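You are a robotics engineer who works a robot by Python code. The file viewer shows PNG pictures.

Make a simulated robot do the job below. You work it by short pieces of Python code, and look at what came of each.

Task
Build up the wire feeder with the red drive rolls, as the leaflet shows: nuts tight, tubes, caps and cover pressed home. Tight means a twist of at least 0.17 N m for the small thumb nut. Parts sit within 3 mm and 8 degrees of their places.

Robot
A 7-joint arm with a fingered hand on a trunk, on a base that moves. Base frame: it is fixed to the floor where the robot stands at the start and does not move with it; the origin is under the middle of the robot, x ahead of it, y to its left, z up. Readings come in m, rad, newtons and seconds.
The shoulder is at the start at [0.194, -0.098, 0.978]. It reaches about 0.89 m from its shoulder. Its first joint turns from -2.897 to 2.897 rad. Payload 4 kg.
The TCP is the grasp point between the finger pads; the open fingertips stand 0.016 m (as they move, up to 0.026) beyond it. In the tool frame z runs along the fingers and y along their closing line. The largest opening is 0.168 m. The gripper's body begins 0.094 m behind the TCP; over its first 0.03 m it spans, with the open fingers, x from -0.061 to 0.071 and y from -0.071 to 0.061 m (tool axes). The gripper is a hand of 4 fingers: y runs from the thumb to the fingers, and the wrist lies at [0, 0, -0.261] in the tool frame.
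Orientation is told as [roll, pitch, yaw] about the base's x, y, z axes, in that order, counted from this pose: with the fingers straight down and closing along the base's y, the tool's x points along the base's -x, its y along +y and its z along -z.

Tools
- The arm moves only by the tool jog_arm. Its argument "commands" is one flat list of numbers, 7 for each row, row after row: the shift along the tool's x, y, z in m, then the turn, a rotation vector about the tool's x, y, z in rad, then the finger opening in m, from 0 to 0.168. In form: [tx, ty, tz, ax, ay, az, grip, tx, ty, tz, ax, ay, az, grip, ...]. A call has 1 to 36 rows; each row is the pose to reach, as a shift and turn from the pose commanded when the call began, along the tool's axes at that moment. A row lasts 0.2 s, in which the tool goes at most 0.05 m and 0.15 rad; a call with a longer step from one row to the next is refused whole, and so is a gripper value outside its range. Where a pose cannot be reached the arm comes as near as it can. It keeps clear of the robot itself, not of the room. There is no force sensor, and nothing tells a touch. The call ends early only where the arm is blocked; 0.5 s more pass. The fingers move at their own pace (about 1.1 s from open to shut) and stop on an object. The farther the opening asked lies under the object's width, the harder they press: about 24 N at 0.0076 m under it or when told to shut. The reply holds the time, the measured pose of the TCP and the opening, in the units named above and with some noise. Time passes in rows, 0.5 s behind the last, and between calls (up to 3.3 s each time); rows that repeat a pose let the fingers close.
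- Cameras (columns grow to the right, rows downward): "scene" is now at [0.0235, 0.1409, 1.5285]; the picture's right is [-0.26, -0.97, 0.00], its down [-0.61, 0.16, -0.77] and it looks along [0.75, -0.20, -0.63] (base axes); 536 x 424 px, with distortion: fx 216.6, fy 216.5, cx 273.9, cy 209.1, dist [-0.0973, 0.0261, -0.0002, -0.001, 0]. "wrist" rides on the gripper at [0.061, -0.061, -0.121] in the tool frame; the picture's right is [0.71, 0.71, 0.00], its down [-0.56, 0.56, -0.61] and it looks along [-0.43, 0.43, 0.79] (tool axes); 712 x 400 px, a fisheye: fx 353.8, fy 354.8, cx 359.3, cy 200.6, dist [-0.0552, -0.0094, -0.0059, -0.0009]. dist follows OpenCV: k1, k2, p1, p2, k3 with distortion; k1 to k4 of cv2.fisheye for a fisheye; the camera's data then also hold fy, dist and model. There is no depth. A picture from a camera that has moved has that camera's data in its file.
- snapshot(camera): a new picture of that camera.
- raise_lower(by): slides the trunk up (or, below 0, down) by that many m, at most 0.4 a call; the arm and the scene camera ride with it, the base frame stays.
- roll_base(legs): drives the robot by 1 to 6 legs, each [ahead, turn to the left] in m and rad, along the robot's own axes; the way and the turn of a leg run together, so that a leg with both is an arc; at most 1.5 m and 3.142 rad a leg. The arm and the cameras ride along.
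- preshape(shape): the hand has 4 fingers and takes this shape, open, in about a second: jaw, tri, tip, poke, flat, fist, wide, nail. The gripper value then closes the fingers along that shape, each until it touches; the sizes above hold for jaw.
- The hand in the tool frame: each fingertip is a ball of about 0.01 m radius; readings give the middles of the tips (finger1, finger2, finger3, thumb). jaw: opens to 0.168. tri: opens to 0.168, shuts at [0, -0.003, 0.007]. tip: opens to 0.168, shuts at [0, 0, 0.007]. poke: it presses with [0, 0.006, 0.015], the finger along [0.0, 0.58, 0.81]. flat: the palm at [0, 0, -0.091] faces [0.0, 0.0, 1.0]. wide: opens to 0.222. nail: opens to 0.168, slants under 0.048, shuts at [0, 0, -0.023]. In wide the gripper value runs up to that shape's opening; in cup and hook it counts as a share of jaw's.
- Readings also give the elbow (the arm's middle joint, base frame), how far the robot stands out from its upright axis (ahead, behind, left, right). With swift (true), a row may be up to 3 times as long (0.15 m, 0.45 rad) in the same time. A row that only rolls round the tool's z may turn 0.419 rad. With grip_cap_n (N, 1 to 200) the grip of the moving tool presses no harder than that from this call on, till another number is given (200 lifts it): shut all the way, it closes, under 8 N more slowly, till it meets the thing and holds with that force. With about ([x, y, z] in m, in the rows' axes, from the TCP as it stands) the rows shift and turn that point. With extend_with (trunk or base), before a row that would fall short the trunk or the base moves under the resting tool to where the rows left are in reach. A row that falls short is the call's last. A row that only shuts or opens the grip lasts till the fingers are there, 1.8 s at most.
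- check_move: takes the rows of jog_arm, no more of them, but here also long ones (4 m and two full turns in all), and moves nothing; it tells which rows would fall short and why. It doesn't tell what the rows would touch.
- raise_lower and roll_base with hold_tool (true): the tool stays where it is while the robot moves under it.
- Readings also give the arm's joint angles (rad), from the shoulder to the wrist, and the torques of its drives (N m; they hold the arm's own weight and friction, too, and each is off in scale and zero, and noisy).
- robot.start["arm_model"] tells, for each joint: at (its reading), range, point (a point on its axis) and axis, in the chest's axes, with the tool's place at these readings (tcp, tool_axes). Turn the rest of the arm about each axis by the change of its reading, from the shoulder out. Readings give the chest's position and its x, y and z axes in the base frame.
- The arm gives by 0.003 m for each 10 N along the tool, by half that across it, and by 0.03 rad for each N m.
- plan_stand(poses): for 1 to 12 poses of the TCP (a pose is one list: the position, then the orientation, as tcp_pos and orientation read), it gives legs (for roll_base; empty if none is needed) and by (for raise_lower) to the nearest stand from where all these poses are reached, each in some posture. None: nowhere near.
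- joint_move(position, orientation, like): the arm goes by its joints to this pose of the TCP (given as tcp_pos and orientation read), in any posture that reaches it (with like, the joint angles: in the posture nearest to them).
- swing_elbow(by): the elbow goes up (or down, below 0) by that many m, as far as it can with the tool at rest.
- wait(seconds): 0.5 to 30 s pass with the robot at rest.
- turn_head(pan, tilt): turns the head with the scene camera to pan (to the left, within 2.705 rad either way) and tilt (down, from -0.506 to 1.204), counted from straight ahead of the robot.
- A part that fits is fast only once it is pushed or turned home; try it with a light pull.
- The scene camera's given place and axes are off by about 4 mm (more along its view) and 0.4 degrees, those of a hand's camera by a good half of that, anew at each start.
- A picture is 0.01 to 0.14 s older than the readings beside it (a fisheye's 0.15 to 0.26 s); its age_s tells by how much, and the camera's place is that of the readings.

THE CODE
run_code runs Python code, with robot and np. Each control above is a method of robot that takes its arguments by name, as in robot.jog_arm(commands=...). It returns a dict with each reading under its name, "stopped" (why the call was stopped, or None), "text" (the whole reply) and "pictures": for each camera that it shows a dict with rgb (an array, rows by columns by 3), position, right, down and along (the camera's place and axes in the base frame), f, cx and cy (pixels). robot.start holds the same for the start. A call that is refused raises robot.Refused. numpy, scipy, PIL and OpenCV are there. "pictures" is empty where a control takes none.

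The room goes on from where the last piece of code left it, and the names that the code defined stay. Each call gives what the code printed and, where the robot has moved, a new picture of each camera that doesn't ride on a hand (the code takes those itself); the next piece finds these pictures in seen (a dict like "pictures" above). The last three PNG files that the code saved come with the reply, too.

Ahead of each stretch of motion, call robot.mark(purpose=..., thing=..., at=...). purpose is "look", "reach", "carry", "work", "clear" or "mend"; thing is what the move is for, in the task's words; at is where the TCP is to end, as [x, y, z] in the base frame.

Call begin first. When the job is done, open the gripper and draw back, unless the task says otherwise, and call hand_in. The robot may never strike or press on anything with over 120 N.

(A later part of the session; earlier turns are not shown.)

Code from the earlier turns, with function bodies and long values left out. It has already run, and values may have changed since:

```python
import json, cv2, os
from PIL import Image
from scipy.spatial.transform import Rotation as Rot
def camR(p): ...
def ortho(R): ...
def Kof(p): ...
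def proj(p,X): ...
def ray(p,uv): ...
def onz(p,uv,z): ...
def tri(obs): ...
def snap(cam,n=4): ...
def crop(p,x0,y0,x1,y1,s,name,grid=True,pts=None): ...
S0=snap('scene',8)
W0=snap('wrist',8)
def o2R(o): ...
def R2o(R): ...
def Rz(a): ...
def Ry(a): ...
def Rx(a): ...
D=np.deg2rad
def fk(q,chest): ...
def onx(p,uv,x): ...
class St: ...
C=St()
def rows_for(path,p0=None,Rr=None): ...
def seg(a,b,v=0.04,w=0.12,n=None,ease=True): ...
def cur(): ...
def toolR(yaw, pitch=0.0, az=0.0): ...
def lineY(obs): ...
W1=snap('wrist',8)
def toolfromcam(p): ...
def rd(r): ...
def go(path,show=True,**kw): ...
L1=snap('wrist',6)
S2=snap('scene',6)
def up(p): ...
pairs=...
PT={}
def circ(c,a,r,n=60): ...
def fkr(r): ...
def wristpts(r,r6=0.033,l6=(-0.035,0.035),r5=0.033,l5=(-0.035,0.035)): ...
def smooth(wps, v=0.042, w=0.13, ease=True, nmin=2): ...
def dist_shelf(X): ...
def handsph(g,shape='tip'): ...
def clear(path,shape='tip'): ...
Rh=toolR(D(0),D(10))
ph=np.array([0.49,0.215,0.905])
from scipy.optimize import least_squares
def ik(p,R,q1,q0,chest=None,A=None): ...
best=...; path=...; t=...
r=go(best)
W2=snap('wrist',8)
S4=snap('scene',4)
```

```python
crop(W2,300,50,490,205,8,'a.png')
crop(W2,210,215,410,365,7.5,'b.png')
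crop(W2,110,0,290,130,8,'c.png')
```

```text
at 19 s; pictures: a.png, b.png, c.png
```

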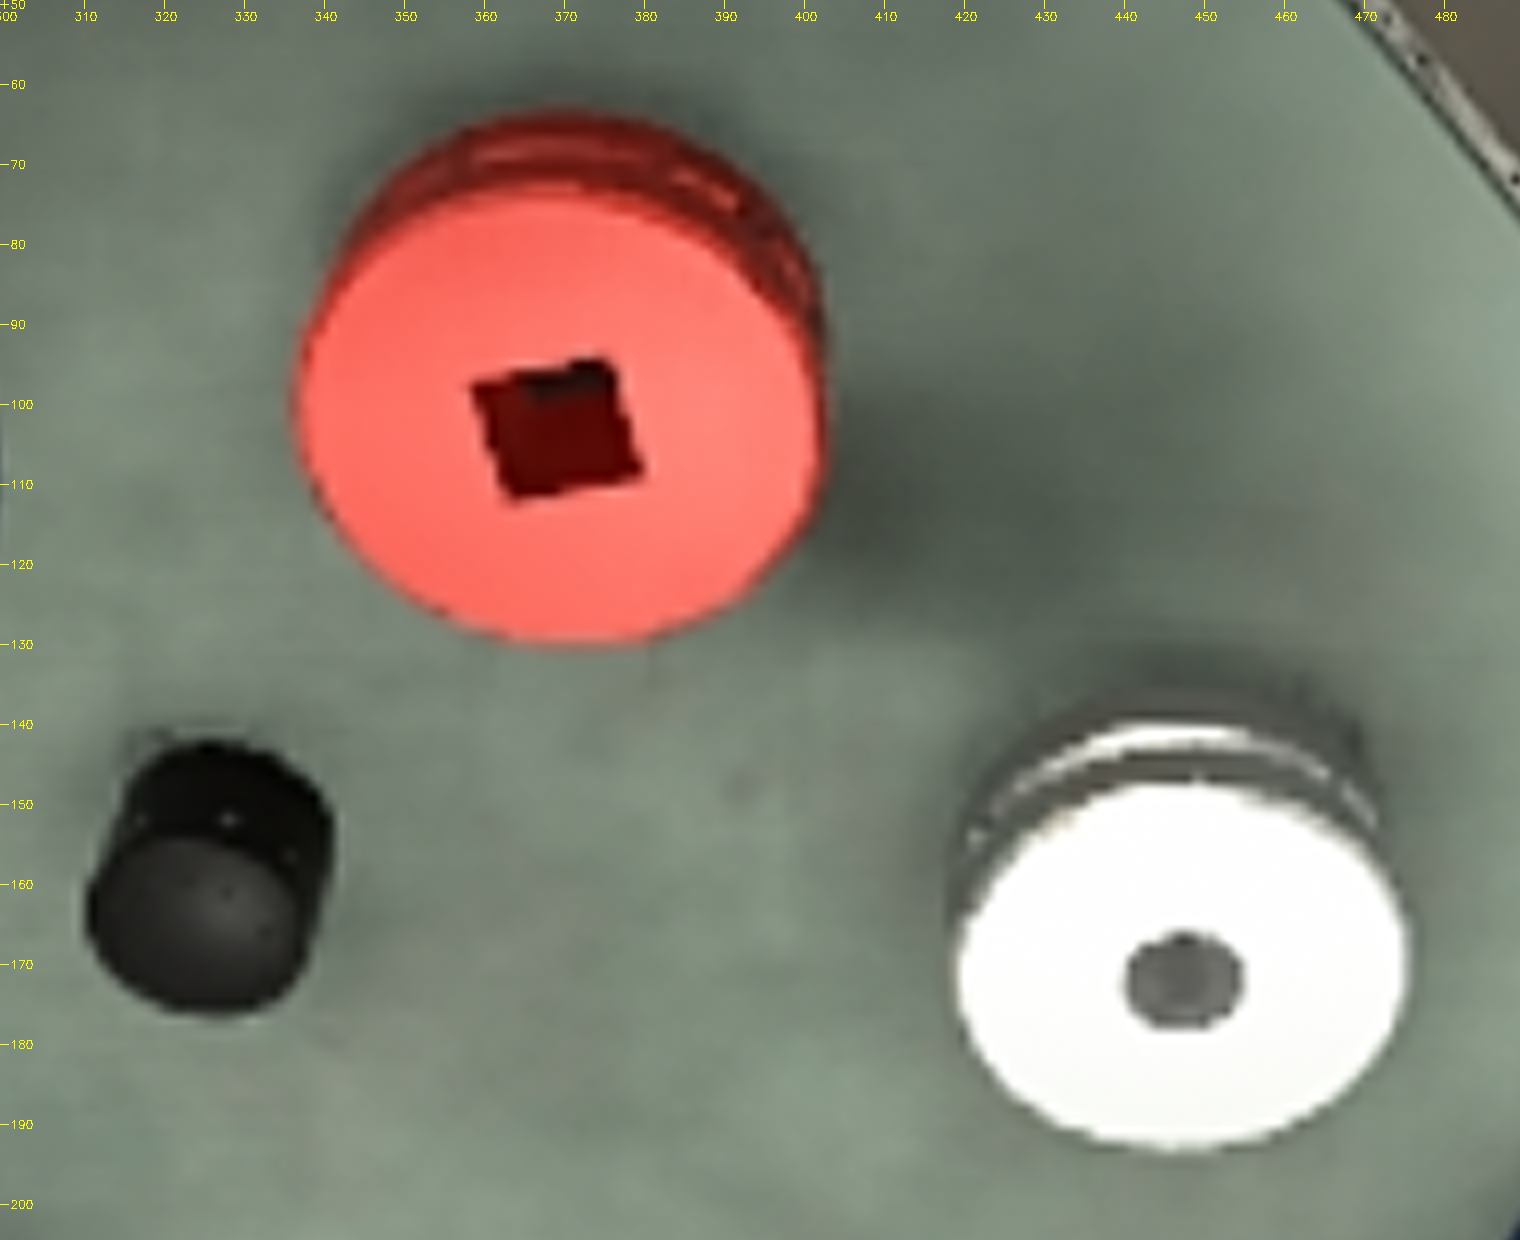

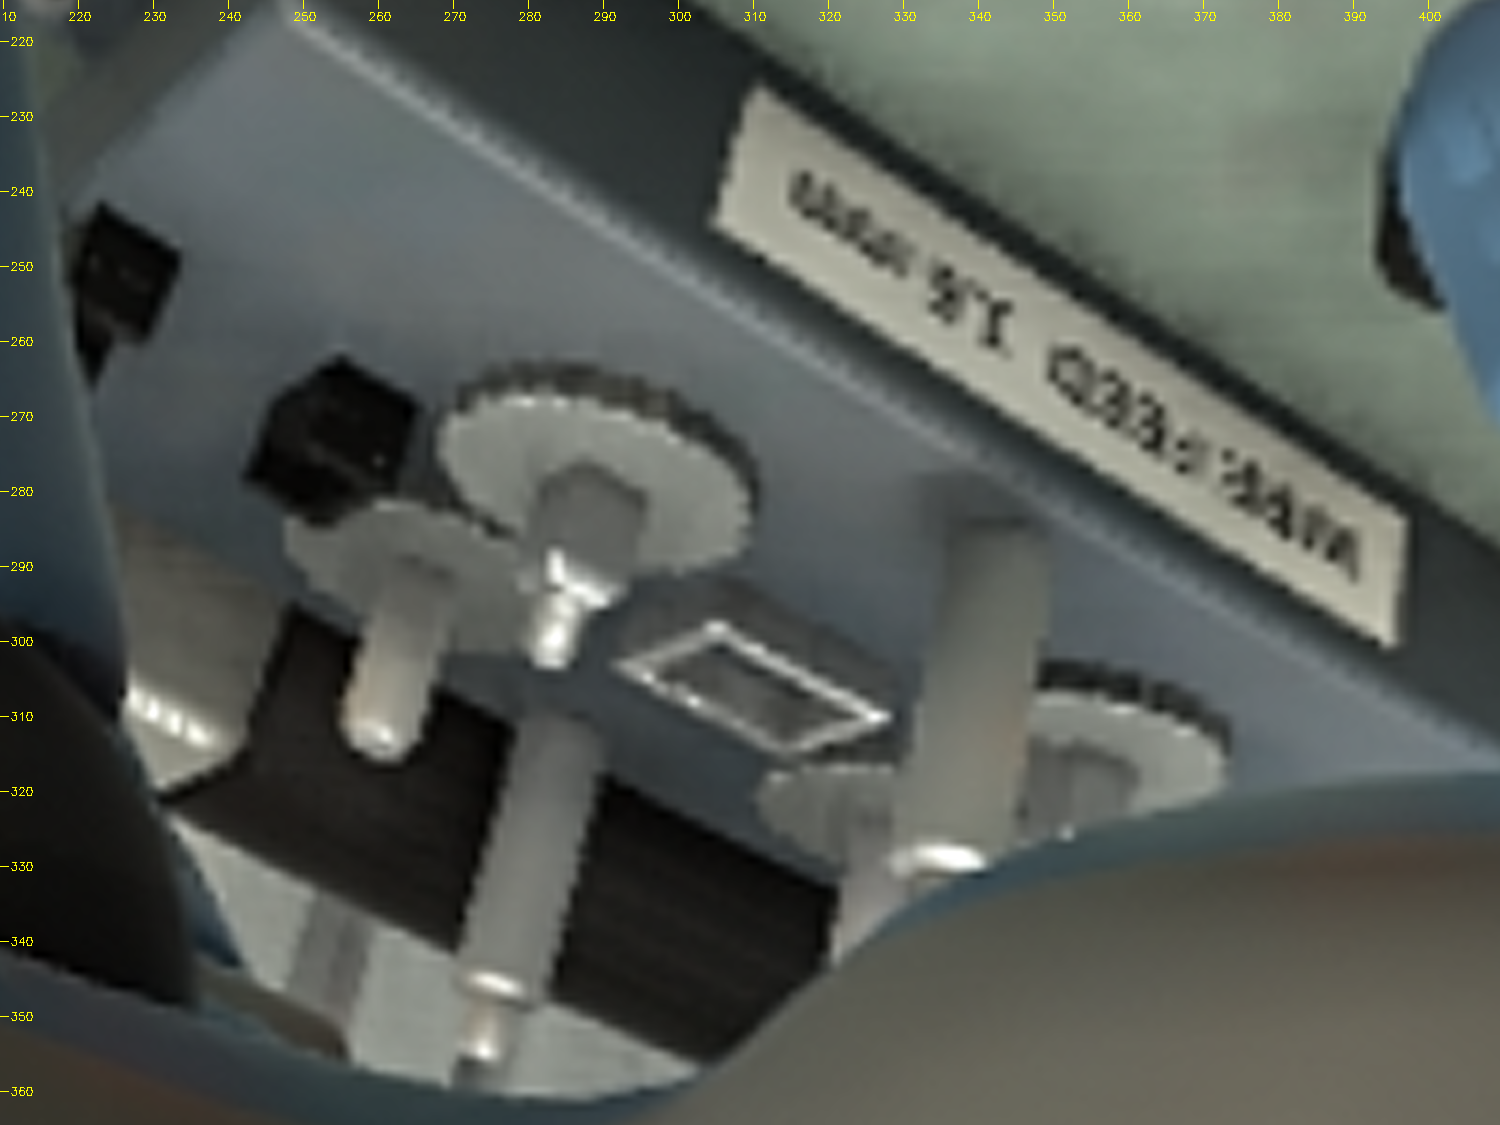

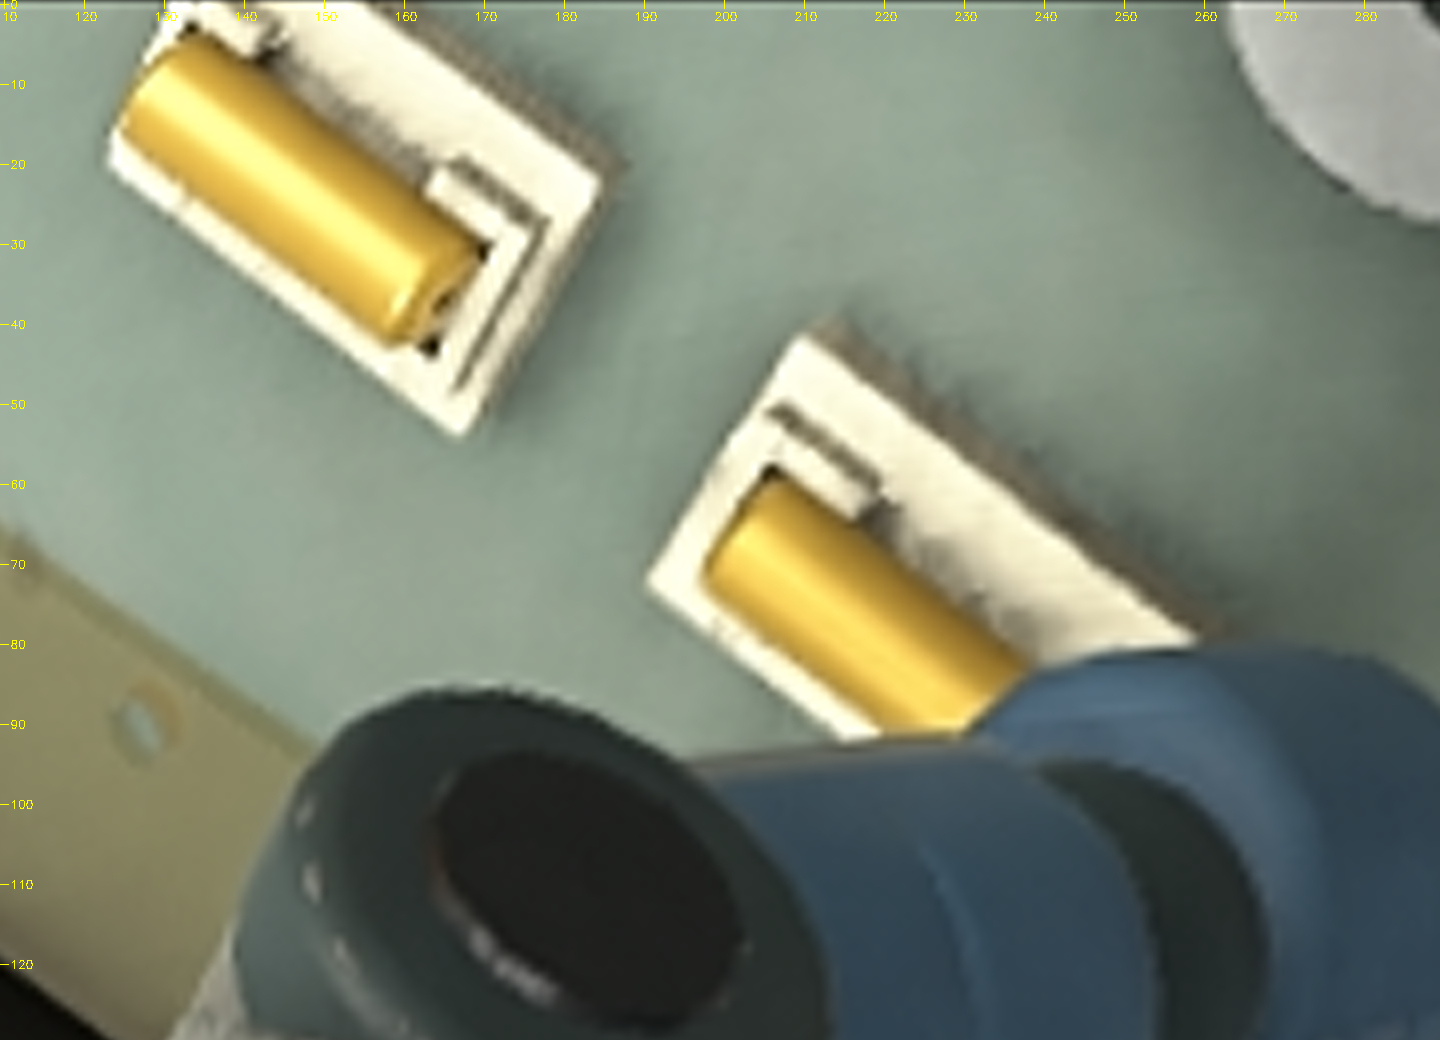

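```python
PICS={'W0':W0,'W1':W1,'W2':W2}
OBS={}
def add(name,pic,uv,s=0.5): OBS.setdefault(name,{})[pic]=(np.array(uv,float),s)
for k in ['fl_top','fl_bot','shaftR','shaftL','pinR','pinL','postF','postB','sock1','sock2','sock3','sock4','nut1','nut2','red2','blue2','white2']:
    s=0.7 if k.startswith(('fl','shaft','pin','post')) else 0.4
    add(k,'W0',pairs[k][0],s); add(k,'W1',pairs[k][1],s)
add('lab1','W0',(296.3,217.7)); add('lab1','W1',(235,81.7)); add('lab1','W2',(310.7,226))
add('lab2','W0',(294.5,227.7)); add('lab2','W1',(229.3,87)); add('lab2','W2',(304.3,244.3))
add('lab3','W0',(350.6,255)); add('lab3','W1',(299.7,138.3)); add('lab3','W2',(397.3,283.7))
add('lab4','W0',(350.3,263.7)); add('lab4','W1',(297.8,146)); add('lab4','W2',(395.7,301))
add('sock1','W2',(305,297)); add('sock2','W2',(328.5,310)); add('sock3','W2',(315,315.5)); add('sock4','W2',(291,303))
add('shaftR','W2',(283,302),0.8); add('pinR','W2',(260.3,313.5),0.8)
add('white2','W2',(447.3,172.1),0.3); add('red1','W2',(369.2,103.3),0.3); add('red1','W0',(324.3,147),0.4)
add('fr_top','W0',(263.3,209.5),0.7); add('fr_top','W2',(247.5,214),0.8); add('fr_bot','W0',(267.5,196),0.7); add('fr_bot','W2',(260.3,186.3),0.8)
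MOUNT=np.zeros(6)
def corr(p,m=None,d=None):
    m=MOUNT if m is None else m
    Rc=ortho(camR(p)); q=dict(p)
    pos=p['position']+Rc@m[:3]; Rn=Rc@Rot.from_rotvec(m[3:]).as_matrix()
    if d is not None: pos=pos+d[:3]; Rn=Rot.from_rotvec(d[3:]).as_matrix()@Rn
    q['position']=pos; q['right'],q['down'],q['along']=Rn.T; return q
def BA(verbose=True):
    global MOUNT
    names=[k for k in OBS if len(OBS[k])>=2]; pn=list(PICS)
    X0=np.array([tri([(PICS[a],b[0]) for a,b in OBS[k].items()])[0] for k in names])
    idx={a:[i for i,k in enumerate(names) if a in OBS[k]] for a in pn}
    def f(x):
        m=x[:6]; d=x[6:6+6*len(pn)].reshape(-1,6); X=x[6+6*len(pn):].reshape(-1,3)
        res=[m[:3]/0.002,m[3:]/0.004,(d[:,:3]/0.00025).ravel(),(d[:,3:]/0.0006).ravel()]
        for j,a in enumerate(pn):
            if not idx[a]: continue
            uv=proj(corr(PICS[a],m,d[j]),X[idx[a]])
            res.append(((uv-np.array([OBS[names[i]][a][0] for i in idx[a]]))/np.array([OBS[names[i]][a][1] for i in idx[a]])[:,None]).ravel())
        return np.concatenate(res)
    s=least_squares(f,np.r_[np.zeros(6+6*len(pn)),X0.ravel()],loss='soft_l1',x_scale=0.001)
    cov=np.linalg.inv(s.jac.T@s.jac); sd=np.sqrt(np.diag(cov))
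    MOUNT=s.x[:6]; X=s.x[6+6*len(pn):].reshape(-1,3)
    print('mount',(MOUNT*1000).round(2),'sd',(sd[:6]*1000).round(2),'rms',np.sqrt(np.mean(s.fun**2)).round(2))
    for i,k in enumerate(names):
        PT[k]=X[i]
        if verbose: print(k,X[i].round(4),(sd[6+6*len(pn):].reshape(-1,3)[i]*1000).round(1))
BA()
q=corr(W2); cs=onz(q,[(358.3,97.4),(375.7,94),(380,108.8),(363,112.5)],PT['red1'][2]); print(cs.round(4))
for i in range(4):
    d=cs[(i+1)%4]-cs[i]; print(np.linalg.norm(d).round(4),np.rad2deg(np.arctan2(d[1],d[0])).round(1))
```

```text
mount [-2.12  1.15  1.07 -1.07  5.1   4.39] sd [3.2  2.4  2.31 2.41 2.85 3.11] rms 0.5
fl_top [0.6151 0.4238 0.8548] [3.7 3.9 4.4]
fl_bot [0.6155 0.4256 0.822 ] [3.8 3.9 4.7]
shaftR [0.6538 0.2791 0.8822] [3.1 3.2 2.5]
shaftL [0.6532 0.3575 0.8819] [3.7 3.5 3.8]
pinR [0.693  0.2788 0.8844] [3.2 3.3 2.5]
pinL [0.6921 0.3569 0.8851] [4.1 3.6 4. ]
postF [0.6266 0.3182 0.9078] [3.4 3.3 3.3]
postB [0.7212 0.3183 0.9073] [4.1 3.4 3.6]
sock1 [0.6624 0.3045 0.862 ] [3.  3.2 2.5]
sock2 [0.6617 0.3325 0.8628] [3.  3.3 2.5]
sock3 [0.6846 0.3335 0.8624] [3.  3.3 2.5]
sock4 [0.6844 0.3038 0.8626] [3.  3.3 2.4]
nut1 [0.5822 0.393  0.8375] [3.2 3.3 3.2]
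nut2 [0.5324 0.4336 0.8374] [3.1 3.4 3.3]
red2 [0.4776 0.462  0.8344] [3.1 3.4 3.4]
blue2 [0.4788 0.3567 0.8345] [3.1 3.2 3. ]
white2 [0.4909 0.2835 0.8348] [3.  3.1 2.5]
lab1 [0.6137 0.2644 0.8284] [3.2 3.2 2.5]
lab2 [0.6139 0.2636 0.8484] [3.1 3.2 2.4]
lab3 [0.6135 0.3738 0.8287] [3.  3.3 2.7]
lab4 [0.6137 0.3738 0.8482] [3.  3.3 2.6]
red1 [0.4959 0.2144 0.8321] [14.9 11.3 32.2]
fr_top [0.6167 0.2111 0.8526] [5.  3.4 4.3]
fr_bot [0.6181 0.2119 0.8206] [6.2 3.6 6.1]
[[0.4978 0.2075 0.8321]
 [0.4886 0.2126 0.8321]
 [0.4937 0.2215 0.8321]
 [0.5031 0.2167 0.8321]]
0.0105 150.9
0.0102 60.4
0.0106 -27.0
0.0106 -120.1
at 19 s; pictures: none, as the robot has not moved
```

```python
def tipsview(P,tips,name,m):
    pp,RR=toolfromcam(P); q=corr(P,m); outs=[]
    for t in tips:
        c=pp+RR@np.array(t); v=c-q['position']; u=proj(q,c)[0]
        pts=np.vstack([proj(q,circ(c,v,0.01)),u])
        x0,y0=int(u[0])-45,int(u[1])-45
        outs.append(crop(P,x0,y0,x0+90,y0+90,5,name,pts=pts))
    return outs
o=tipsview(W0,[[0.0933,0,0.007],[0,0.0933,0.007],[-0.0933,0,0.007],[0,-0.0933,0.007]],'a.png',np.zeros(6))
o+=tipsview(W2,[[0,0.0445,0.007],[0,-0.0445,0.007]],'a.png',np.zeros(6))
Image.fromarray(np.vstack([np.hstack([o[3],o[0],o[5]]),np.hstack([o[2],o[1],o[4]])])).save('a.png')
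```

```text
at 19 s; pictures: a.png
```

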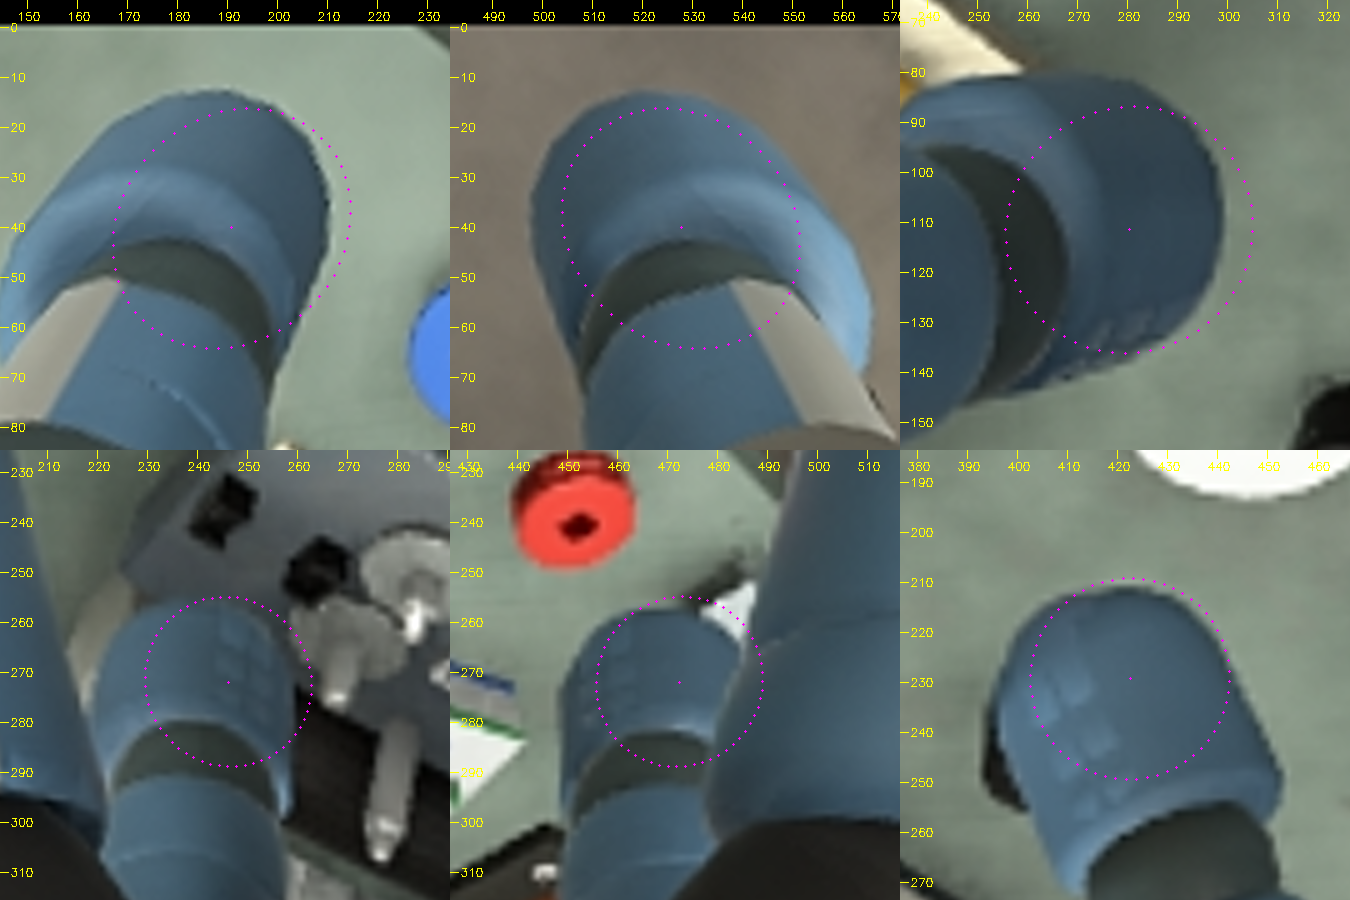

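```python
TOOLOBS=[([0,-0.0933,0.007],(185.5,38.5)),([0.0933,0,0.007],(523,38.5)),([-0.0933,0,0.007],(240.5,273)),([0,0.0933,0.007],(468,274))]
def toolres(m):
    pp,RR=toolfromcam(W0); q=corr(W0,m)
    X=pp+np.array([t[0] for t in TOOLOBS])@RR.T; e=proj(q,X)-np.array([t[1] for t in TOOLOBS])
    kn=proj(q,pp+RR@np.array([0.022,-0.022,-0.085]))[0,0]-352
    return np.r_[e.ravel()/2.5,(e[0,0]+e[1,0])/2/0.7,(e[2,0]+e[3,0])/2/0.7,(e[0,1]-e[1,1])/1.2,(e[2,1]-e[3,1])/1.2,kn/2.5]
PD={}
def BA(verbose=True):
    global MOUNT
    names=[k for k in OBS if len(OBS[k])>=2]; pn=list(PICS)
    X0=np.array([tri([(PICS[a],b[0]) for a,b in OBS[k].items()])[0] for k in names])
    idx={a:[i for i,k in enumerate(names) if a in OBS[k]] for a in pn}
    def f(x):
        m=x[:6]; d=x[6:6+6*len(pn)].reshape(-1,6); X=x[6+6*len(pn):].reshape(-1,3)
        res=[m[:3]/0.002,m[3:]/0.005,(d[:,:3]/0.00025).ravel(),(d[:,3:]/0.0006).ravel(),toolres(m)]
        for j,a in enumerate(pn):
            if not idx[a]: continue
            uv=proj(corr(PICS[a],m,d[j]),X[idx[a]])
            res.append(((uv-np.array([OBS[names[i]][a][0] for i in idx[a]]))/np.array([OBS[names[i]][a][1] for i in idx[a]])[:,None]).ravel())
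        return np.concatenate(res)
    s=least_squares(f,np.r_[np.zeros(6+6*len(pn)),X0.ravel()],x_scale=0.001)
    cov=np.linalg.inv(s.jac.T@s.jac); sd=np.sqrt(np.diag(cov))
    MOUNT=s.x[:6]; X=s.x[6+6*len(pn):].reshape(-1,3)
    for j,a in enumerate(pn): PD[a]=s.x[6+6*j:12+6*j]
    print('mount',(MOUNT*1000).round(2),'sd',(sd[:6]*1000).round(2),'rms',np.sqrt(np.mean(s.fun**2)).round(2),toolres(MOUNT).round(1))
    for i,k in enumerate(names):
        PT[k]=X[i]
        if verbose: print(k,X[i].round(4),(sd[6+6*len(pn):].reshape(-1,3)[i]*1000).round(1))
BA()
q=corr(W2)
def overlay(P,X,box,s,name): return crop(P,*box,s,name,pts=proj(corr(P),X))
Z=[0,0,1]
zt=PT['white2'][2]
cr=onz(q,[(369.2,103.3)],zt)[0]; cw=PT['white2']; print(cr)
X=np.vstack([circ(cr,Z,0.019),circ(cr-[0,0,0.014],Z,0.019),circ(cw,Z,0.019),circ(cw-[0,0,0.014],Z,0.019)])
cc=onz(q,[(324.3,165.3)],zt+0.002)[0]; print(cc)
X=np.vstack([X,circ(cc,Z,0.009,40),circ(cc-[0,0,0.016],Z,0.009,40)])
o=overlay(W2,X,(300,50,490,205),8,'a.png')
```

```text
mount [ 1.13  0.06  1.09 -0.58  7.81  1.16] sd [0.34 0.7  0.99 2.09 1.87 1.65] rms 0.53 [-0.3  0.3  0.4 -0.1  0.3 -0.4  0.3 -0.8  0.1  1.   0.9  1.  -0.6]
fl_top [0.6114 0.4265 0.8534] [2.4 2.3 3.8]
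fl_bot [0.6118 0.4284 0.8205] [2.5 2.4 4.1]
shaftR [0.6508 0.2819 0.8808] [1.5 1.  1.5]
shaftL [0.6498 0.3603 0.8806] [2.5 1.6 3.2]
pinR [0.69   0.2818 0.883 ] [1.7 1.1 1.6]
pinL [0.6888 0.3599 0.8837] [3.  1.7 3.3]
postF [0.6233 0.3208 0.9066] [2.  1.2 2.6]
postB [0.7181 0.3214 0.906 ] [3.1 1.4 3. ]
sock1 [0.6593 0.3073 0.8606] [1.2 0.9 1.3]
sock2 [0.6585 0.3354 0.8614] [1.2 1.  1.3]
sock3 [0.6814 0.3365 0.8609] [1.3 1.  1.4]
sock4 [0.6814 0.3068 0.8611] [1.3 1.  1.3]
nut1 [0.5786 0.3956 0.836 ] [1.4 1.3 2.3]
nut2 [0.5285 0.436  0.8359] [1.2 1.5 2.3]
red2 [0.4736 0.4642 0.833 ] [1.1 1.6 2.3]
blue2 [0.4752 0.3588 0.8332] [1.  1.1 2. ]
white2 [0.4877 0.2859 0.833 ] [0.8 0.9 1.3]
lab1 [0.6107 0.2669 0.8269] [1.3 0.9 1.5]
lab2 [0.611  0.2662 0.8471] [1.2 0.9 1.4]
lab3 [0.61   0.3765 0.8272] [1.2 1.2 1.5]
lab4 [0.6103 0.3765 0.8466] [1.2 1.1 1.4]
red1 [0.4964 0.219  0.8231] [14.2 10.4 31. ]
fr_top [0.6136 0.2136 0.8514] [4.2 1.5 3.7]
fr_bot [0.6149 0.2143 0.8195] [5.2 1.8 5.4]
[0.49173316 0.21569502 0.83303042]
[0.54567853 0.22870619 0.83503042]
at 19 s; pictures: a.png
```

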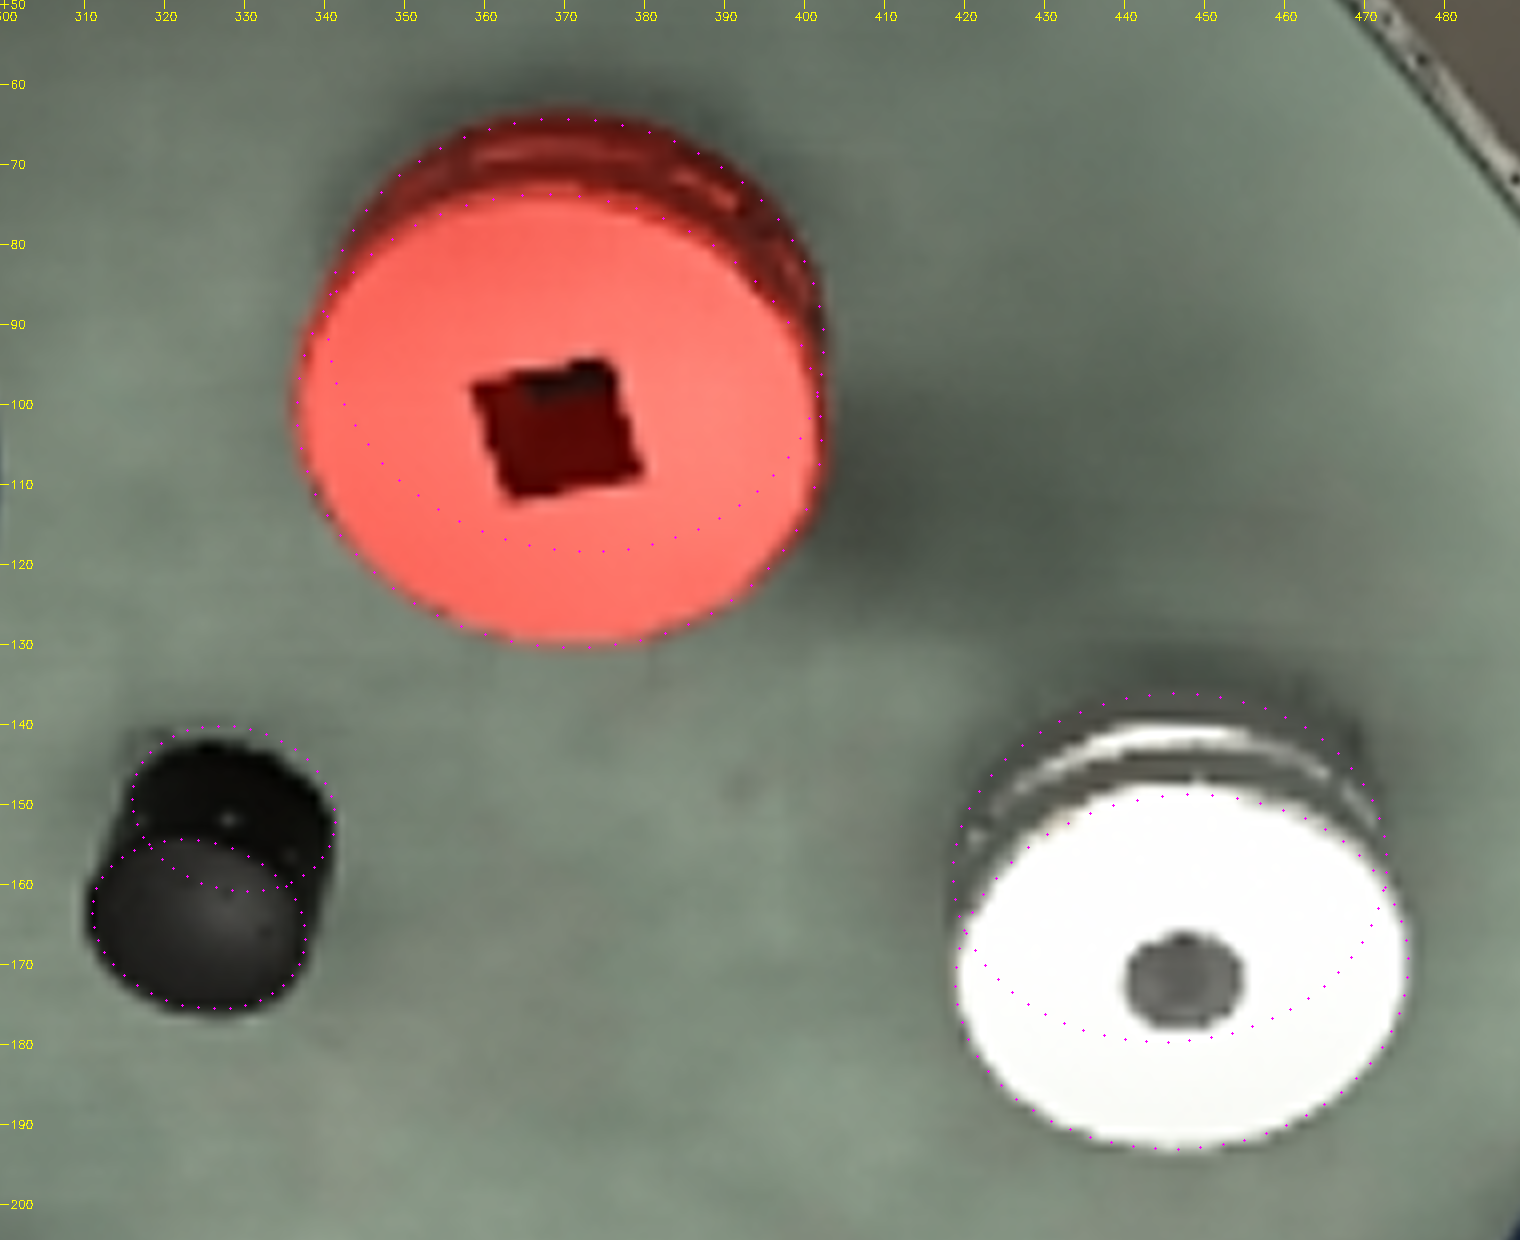

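```python
q=corr(W2); print('edge',onz(q,[(445,22),(480,60),(525,120)],0.819).round(3))
print('low edge',lineY([(corr(W0),(30,328)),(corr(W0),(65,358.5)),(corr(W0),(107,388.5)),(corr(W1),(12,281)),(corr(W1),(50,321.5)),(corr(W1),(112,368)),(corr(L1),(360,0.5))]))
print('top edge',lineY([(corr(W0),(32,340)),(corr(W0),(55,362)),(corr(W0),(100,394)),(corr(W1),(20,306)),(corr(W1),(60,345)),(corr(W1),(108,380)),(corr(L1),(360,6))]))
ZB=0.819
def HR(yaw,t): return toolR(D(yaw),D(t),D(yaw))
def B(b,R): return np.array(b,float)-0.007*R[:,2]
def chk(path):
    t=robot.check_move(commands=rows_for(path))['text'].split('\n')[0]
    if 'every row' not in t: print(t); raise RuntimeError('reach')
Rg=HR(-44.5,11); b=np.array([0.4917,0.2157,ZB+0.0108])
path=smooth([cur(),(B(b+[0,0,0.022],Rg),Rg,0.052)])
chk(path)
robot.mark(purpose='reach',thing='red drive roll',at=list(B(b,Rg)))
r=go(path); print(r['fingertips'])
W3=snap('wrist',8)
crop(W3,0,0,712,400,2,'a.png')
o=overlay(W3,np.vstack([circ(cr,Z,0.019),circ(cr-[0,0,0.014],Z,0.019),cr]+[PT[k] for k in PT]),(260,80,460,340),5,'b.png')
```

```text
edge [[0.428 0.209 0.819]
 [0.427 0.24  0.819]
 [0.426 0.293 0.819]]
low edge (array([0.6887, 1.1503]), array([ 0.0003,  0.    ,  0.0011, -0.0012, -0.0003, -0.0002,  0.0003]))
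top edge (array([0.6789, 1.1633]), array([-0.0005,  0.0009,  0.0006, -0.001 , -0.0003,  0.0001,  0.0002]))
t 21.3 tcp [0.4901 0.2171 0.8583] err mm [-0.6  0.5 -0.4] rot err deg [-0.04  0.28 -0.18] w 0.0531 
 q [0.963, -1.852, 0.14, 2.314, 0.246, 0.702, -0.016] tau [0.08, -0.04, -8.64, -4.78, 0.44, 0.18, 0.01] trunk [-0.541, 0.049]
[[0.1237, -0.0001, -0.0127], [0.0006, 0.0338, 0.0054], [-0.1229, 0.0, -0.0112], [-0.0009, -0.0363, 0.0055]]
at 21 s; pictures: scene, a.png, b.png
```

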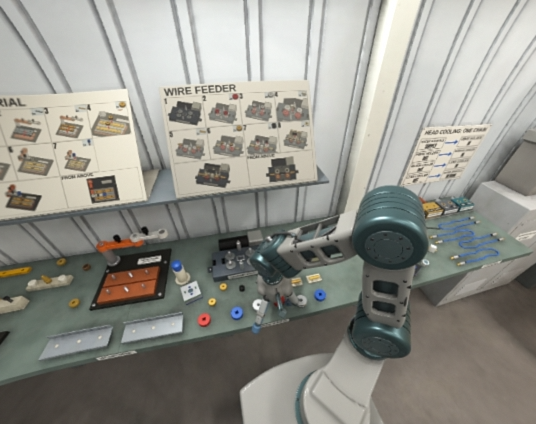

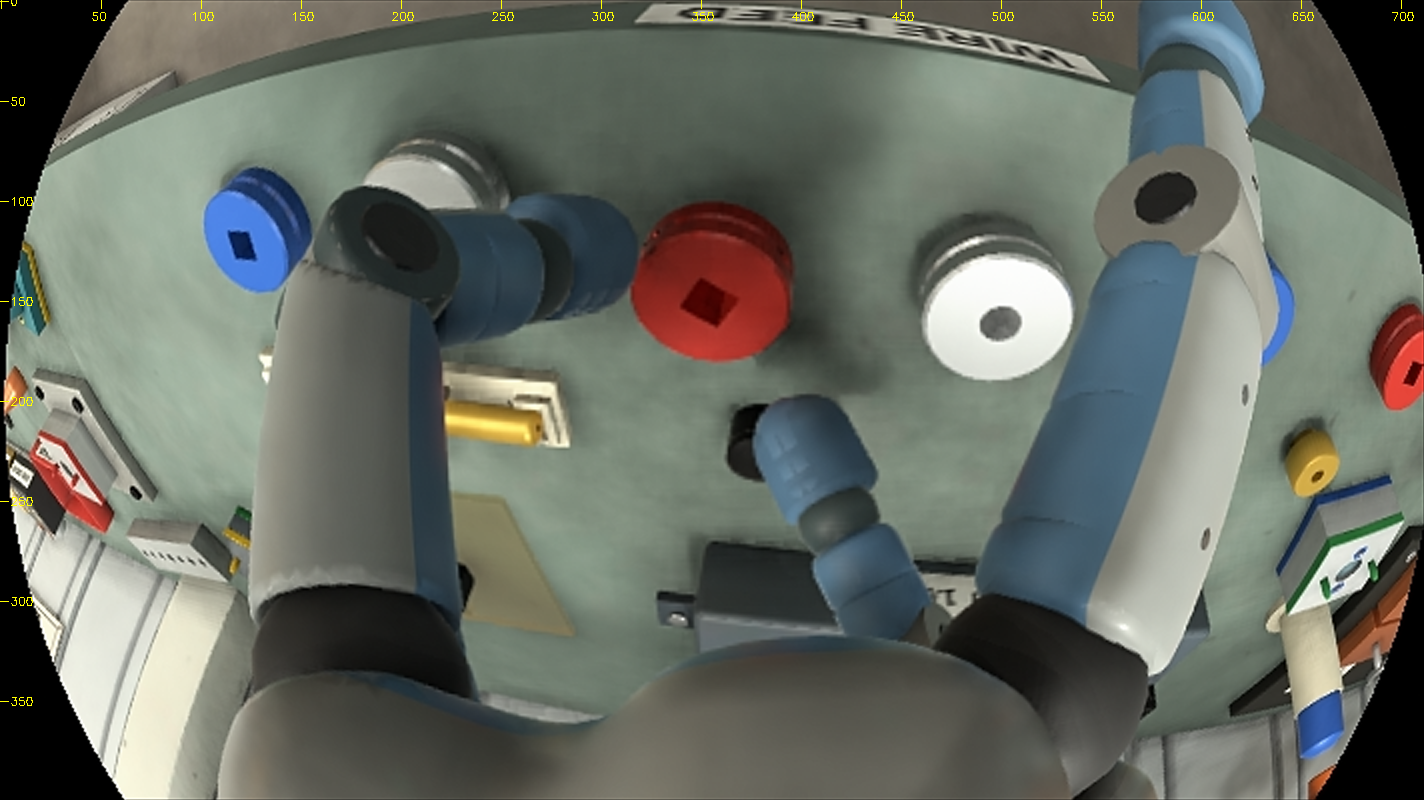

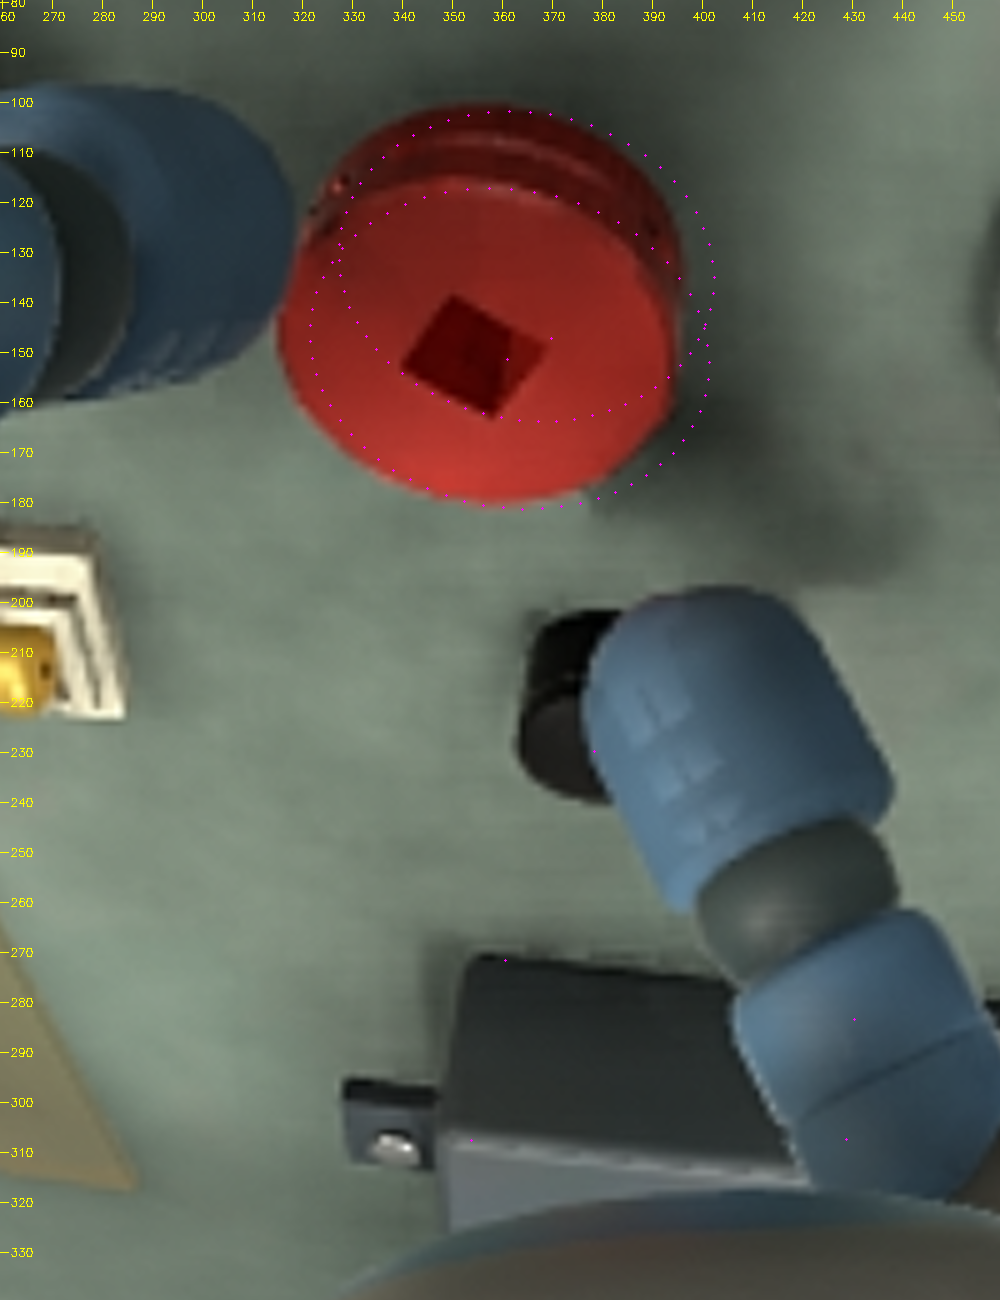

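```python
def blob(P,uv,rad,dark=True):
    # centroid of a dark hole around uv
    im=P['rgb'].astype(float).sum(2); x0,y0=int(round(uv[0]))-rad,int(round(uv[1]))-rad
    sub=cv2.resize(im[y0:y0+2*rad+1,x0:x0+2*rad+1],None,fx=4,fy=4,interpolation=cv2.INTER_CUBIC)
    c=np.percentile(sub,8); o=np.percentile(sub,70); m=(sub<(c+o)/2).astype(np.uint8)
    n,lab=cv2.connectedComponents(m); l=lab[lab.shape[0]//2,lab.shape[1]//2]
    ys,xs=np.nonzero(lab==l); return np.array([x0+(xs.mean()+.5)/4-.5,y0+(ys.mean()+.5)/4-.5])
PICS['W3']=W3
print(blob(W3,(500,161),14),blob(W3,(121,122),11),blob(W3,(658.5,237.5),5),blob(W0,(241,66),9),blob(W2,(447,172),11))
add('white2','W3',blob(W3,(500,161),14),0.3); add('red1','W3',(354.4,150.9),0.3)
add('blue1','W3',blob(W3,(121,122),11),0.4); add('blue1','W0',(241,65.8),0.4)
add('nut2','W3',blob(W3,(658.5,237.5),5),0.7)
add('fr_bot','W3',(354.3,270),0.8); add('fr_top','W3',(349,306),0.8)
BA()
for a in PD: print(a,(PD[a]*1000).round(2))
for k in OBS:
    for a,(uv,s) in OBS[k].items():
        e=proj(corr(PICS[a],None,PD[a]),PT[k])[0]-uv
        if np.abs(e).max()>0.8: print(k,a,e.round(1))
ps=[robot.snapshot(camera='wrist')['pictures']['wrist'] for i in range(4)]
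for p in ps: print(p['position'],p['along'],p['age_s'],blob(p,(500,161),14))
print(toolfromcam(W3)[0],R2o(toolfromcam(W3)[1]),C.p,R2o(C.R),fkr(C.last)[0],R2o(fkr(C.last)[1]))
```

```text
[499.72543221 161.36931301] [120.60818142 122.29481337] [658.25428571 237.75571429] [241.35055129  66.13051294] [447.50091713 172.229877  ]
mount [ 1.36 -0.32 -1.96  1.8   7.19  1.53] sd [0.33 0.68 0.8  1.63 1.7  1.62] rms 0.74 [ 0.7  2.1 -0.9  1.6  0.9 -0.2 -0.4 -0.7 -0.4  0.8  1.1  1.  -0.8]
fl_top [0.6094 0.4241 0.8545] [2.4 2.2 3.8]
fl_bot [0.6097 0.4258 0.8217] [2.4 2.3 4.1]
shaftR [0.6486 0.2794 0.8822] [1.4 0.8 1.5]
shaftL [0.6478 0.3578 0.8818] [2.5 1.5 3.2]
pinR [0.6879 0.2793 0.8843] [1.7 0.9 1.5]
pinL [0.6868 0.3574 0.8849] [3.  1.6 3.3]
postF [0.6213 0.3184 0.908 ] [2.  1.1 2.6]
postB [0.7161 0.3189 0.9071] [3.1 1.3 3. ]
sock1 [0.6571 0.3048 0.8619] [1.1 0.7 1.3]
sock2 [0.6563 0.3329 0.8627] [1.1 0.8 1.3]
sock3 [0.6792 0.334  0.8622] [1.2 0.8 1.3]
sock4 [0.6792 0.3043 0.8624] [1.2 0.7 1.3]
nut1 [0.5764 0.3931 0.8374] [1.3 1.1 2.2]
nut2 [0.5262 0.4323 0.8391] [0.9 1.  1.4]
red2 [0.4714 0.4617 0.8346] [0.9 1.5 2.3]
blue2 [0.473  0.3563 0.835 ] [0.8 0.9 1.9]
white2 [0.4852 0.2828 0.8363] [0.6 0.4 1.1]
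lab1 [0.6083 0.2644 0.8286] [1.1 0.7 1.4]
lab2 [0.6086 0.2637 0.8487] [1.1 0.7 1.3]
lab3 [0.6078 0.3739 0.8286] [1.1 1.  1.5]
lab4 [0.6081 0.374  0.848 ] [1.1 1.  1.4]
red1 [0.4896 0.2135 0.8344] [0.5 0.3 1. ]
fr_top [0.6117 0.2112 0.8521] [1.6 0.6 1.4]
fr_bot [0.611  0.2111 0.8218] [1.8 0.6 1.7]
blue1 [0.4756 0.0686 0.8331] [0.6 0.7 1. ]
W0 [ 0.01 -0.28 -0.16 -0.61  0.32 -0.96]
W1 [-0.08  0.22 -0.18  0.34  0.41  0.72]
W2 [ 0.   -0.39  0.26  0.07 -0.32 -0.93]
W3 [ 0.07  0.44  0.09  0.04 -0.24  1.02]
pinR W2 [-0.9  0. ]
nut2 W3 [ 1.2 -0.8]
white2 W1 [-1.2  0.1]
fr_bot W2 [-0.3 -1.1]
fr_bot W3 [0.7 1.1]
[0.3891 0.2307 0.9653] [ 0.7132 -0.0965 -0.6943] 0.242 [499.72979654 161.37261309]
[0.3891 0.2307 0.9653] [ 0.7132 -0.0965 -0.6943] 0.242 [499.72493179 161.36806503]
[0.3891 0.2307 0.9653] [ 0.7132 -0.0965 -0.6943] 0.242 [499.71914773 161.36715909]
[0.3891 0.2307 0.9653] [ 0.7132 -0.0965 -0.6943] 0.242 [499.73039495 161.37010585]
[0.49057102 0.21578173 0.8577636 ] [-0.00221508 -0.18876827 -0.77969676] [0.49074734 0.21663618 0.85867139] [ 0.         -0.19198622 -0.77667152] [0.49054608 0.21680055 0.86004326] [-0.00257868 -0.18927405 -0.7785279 ]
at 21 s; pictures: none, as the robot has not moved
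```

```python
from scipy.ndimage import map_coordinates, gaussian_filter
def corr(p,m=None,d=None):
    m=MOUNT if m is None else m
    Rc=ortho(camR(p)); q=dict(p)
    pos=p['position']+Rc@m[:3]; Rn=Rc@Rot.from_rotvec(m[3:]).as_matrix()
    if d is not None:
        piv=p['position']+0.148*Rc[:,2]; Rd=Rot.from_rotvec(d[3:]).as_matrix()
        pos=piv+Rd@(pos-piv)+d[:3]; Rn=Rd@Rn
    q['position']=pos; q['right'],q['down'],q['along']=Rn.T; return q
SP,SR=0.0005,0.0015
def BA(verbose=True):
    global MOUNT
    names=[k for k in OBS if len(OBS[k])>=2]; pn=list(PICS)
    X0=np.array([tri([(PICS[a],b[0]) for a,b in OBS[k].items()])[0] for k in names])
    idx={a:[i for i,k in enumerate(names) if a in OBS[k]] for a in pn}
    UV={a:np.array([OBS[names[i]][a][0] for i in idx[a]]) for a in pn}; SG={a:np.array([OBS[names[i]][a][1] for i in idx[a]]) for a in pn}
    groups=[[i for i,k in enumerate(names) if k in g] for g in SAMEZ]
    def f(x):
        m=x[:6]; d=x[6:6+6*len(pn)].reshape(-1,6); X=x[6+6*len(pn):].reshape(-1,3)
        res=[m[:3]/0.002,m[3:]/0.005,(d[:,:3]/SP).ravel(),(d[:,3:]/SR).ravel(),toolres(m)]
        for g in groups:
            if len(g)>1: res.append((X[g,2]-X[g,2].mean())/0.0001)
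        for j,a in enumerate(pn):
            if not idx[a]: continue
            res.append(((proj(corr(PICS[a],m,d[j]),X[idx[a]])-UV[a])/SG[a][:,None]).ravel())
        return np.concatenate(res)
    s=least_squares(f,np.r_[np.zeros(6+6*len(pn)),X0.ravel()],x_scale=0.001)
    cov=np.linalg.inv(s.jac.T@s.jac); sd=np.sqrt(np.diag(cov))
    MOUNT=s.x[:6]; X=s.x[6+6*len(pn):].reshape(-1,3)
    for j,a in enumerate(pn): PD[a]=s.x[6+6*j:12+6*j]
    print('mount',(MOUNT*1000).round(2),'sd',(sd[:6]*1000).round(2),'rms',np.sqrt(np.mean(s.fun**2)).round(2),toolres(MOUNT).round(1))
    for i,k in enumerate(names):
        PT[k]=X[i]
        if verbose: print(k,X[i].round(4),(sd[6+6*len(pn):].reshape(-1,3)[i]*1000).round(1))
    for a in PD: print(a,(PD[a]*1000).round(2))
    for k in names:
        for a,(uv,s_) in OBS[k].items():
            e=proj(corr(PICS[a],None,PD[a]),PT[k])[0]-uv
            if np.abs(e).max()>2*s_: print(' res',k,a,e.round(1))
SAMEZ=[['red1','red2','blue1','blue2','white1','white2'],['nut1','nut2'],['sock1','sock2','sock3','sock4'],['lab1','lab3'],['lab2','lab4'],['shaftR','shaftL'],['pinR','pinL'],['postF','postB'],['fl_top','fr_top'],['fl_bot','fr_bot']]
for k,a,rad in [('white2','W0',6),('white2','W1',8),('red1','W0',7),('red2','W0',6),('red2','W1',8),('blue2','W0',7),('blue2','W1',9),('nut1','W1',4),('nut2','W1',4),('blue1','W0',9)]:
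    u=blob(PICS[a],OBS[k][a][0],rad); print(k,a,u.round(2),OBS[k][a][0]); add(k,a,u,0.3)
BA()
```

```text
white2 W0 [366.38 178.36] [366.2 178. ]
white2 W1 [318.89  19.25] [319.   19.3]
red1 W0 [324.66 147.07] [324.3 147. ]
red2 W0 [452.27 240.95] [452.  240.5]
red2 W1 [430.92 121.06] [431. 121.]
blue2 W0 [409.2  204.15] [409.  203.8]
blue2 W1 [372.51  58.  ] [372.5  58. ]
nut1 W1 [328.18 136.18] [328.1 136. ]
nut2 W1 [381.51 133.06] [381.5 133. ]
blue1 W0 [241.35  66.13] [241.   65.8]
mount [ 1.69 -0.36 -0.87  0.19  5.1  -2.24] sd [0.36 0.71 0.86 2.09 1.97 1.71] rms 0.6 [ 0.5  1.4 -0.3  1.2  0.6 -0.4 -0.2 -0.5  0.4  0.7  0.4  0.2 -1.5]
fl_top [0.6124 0.4262 0.8513] [1.4 1.3 1.5]
fl_bot [0.6115 0.4266 0.8206] [1.5 1.4 1.8]
shaftR [0.6511 0.2803 0.8809] [1.5 0.9 1.5]
shaftL [0.6496 0.3588 0.8809] [1.5 1.1 1.5]
pinR [0.6905 0.2802 0.8833] [1.7 1.  1.6]
pinL [0.6895 0.3588 0.8833] [1.7 1.2 1.6]
postF [0.6239 0.3197 0.9059] [1.7 1.1 2.2]
postB [0.7189 0.3202 0.9059] [2.4 1.2 2.2]
sock1 [0.6592 0.3056 0.8612] [1.1 0.8 1.2]
sock2 [0.659  0.3341 0.8612] [1.1 0.8 1.2]
sock3 [0.6816 0.335  0.8612] [1.1 0.8 1.2]
sock4 [0.6819 0.3053 0.8612] [1.1 0.8 1.2]
nut1 [0.5784 0.3941 0.8361] [1.  0.9 1.4]
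nut2 [0.5281 0.4342 0.8361] [1.  1.  1.4]
red2 [0.4727 0.4618 0.8343] [0.9 1.  1.1]
blue2 [0.4745 0.3567 0.8343] [0.8 0.7 1.1]
white2 [0.4868 0.2836 0.8343] [0.7 0.5 1.1]
lab1 [0.6107 0.2651 0.8271] [1.1 0.7 1.4]
lab2 [0.6112 0.2646 0.847 ] [1.1 0.7 1.3]
lab3 [0.61   0.375  0.8271] [1.1 1.  1.4]
lab4 [0.6099 0.3748 0.847 ] [1.1 1.  1.3]
red1 [0.4904 0.2136 0.8342] [0.7 0.5 1.1]
fr_top [0.6138 0.2117 0.8513] [1.7 0.7 1.5]
fr_bot [0.6134 0.2114 0.8206] [1.8 0.7 1.8]
blue1 [0.4767 0.0694 0.8342] [0.7 0.7 1.1]
W0 [-0.14 -0.54 -0.39 -0.78  0.66 -2.61]
W1 [-0.    0.39 -0.34  0.74  0.76  2.02]
W2 [ 0.1  -0.85  0.27  0.49 -0.33 -3.6 ]
W3 [ 0.05  1.01  0.47 -1.67 -0.43  3.73]
at 21 s; pictures: none, as the robot has not moved
```

```python
ZB=0.820
b=np.array([0.4904,0.2136,0.8300])
pg=B(b,Rg)
path=smooth([cur(),(B(b+[0,0,0.008],Rg),Rg,0.052),(pg,Rg,0.052)],v=0.012)
r=go(path); print(r['fingertips'])
W4=snap('wrist',4)
r=go([(pg,Rg,0.032)],grip_cap_n=16); print(r['fingertips'])
W5=snap('wrist',4)
o1=crop(W4,260,90,460,290,4,'a.png'); o2=crop(W5,260,90,460,290,4,'a.png')
Image.fromarray(np.hstack([o1,o2])).save('a.png')
```

```text
t 22.2 tcp [0.4891 0.2142 0.8383] err mm [-0.3 -0.3  1.4] rot err deg [ 0.04  0.2  -0.16] w 0.0521 
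 q [0.962, -1.848, 0.197, 2.339, 0.232, 0.623, 0.003] tau [-0.45, 0.12, -7.52, -3.75, 0.07, -0.06, 0.12] trunk [-0.541, 0.049]
[[0.1237, -0.0001, -0.0127], [-0.0005, 0.0355, 0.0073], [-0.1242, -0.0004, -0.0133], [0.0002, -0.0357, 0.0071]]
t 23.1 tcp [0.4875 0.2149 0.8367] err mm [-1.9  0.4 -0.2] rot err deg [ 0.12  0.2  -0.03] w 0.0421 
 q [0.962, -1.848, 0.199, 2.34, 0.23, 0.618, 0.005] tau [0.79, 0.01, -9.15, -4.37, 0.63, 0.2, 0.07] trunk [-0.541, 0.049]
[[0.1149, 0.0, -0.0044], [0.0004, 0.0245, 0.0054], [-0.1142, -0.0002, -0.0041], [0.0003, -0.027, 0.0048]]
at 23 s; pictures: scene, a.png
```

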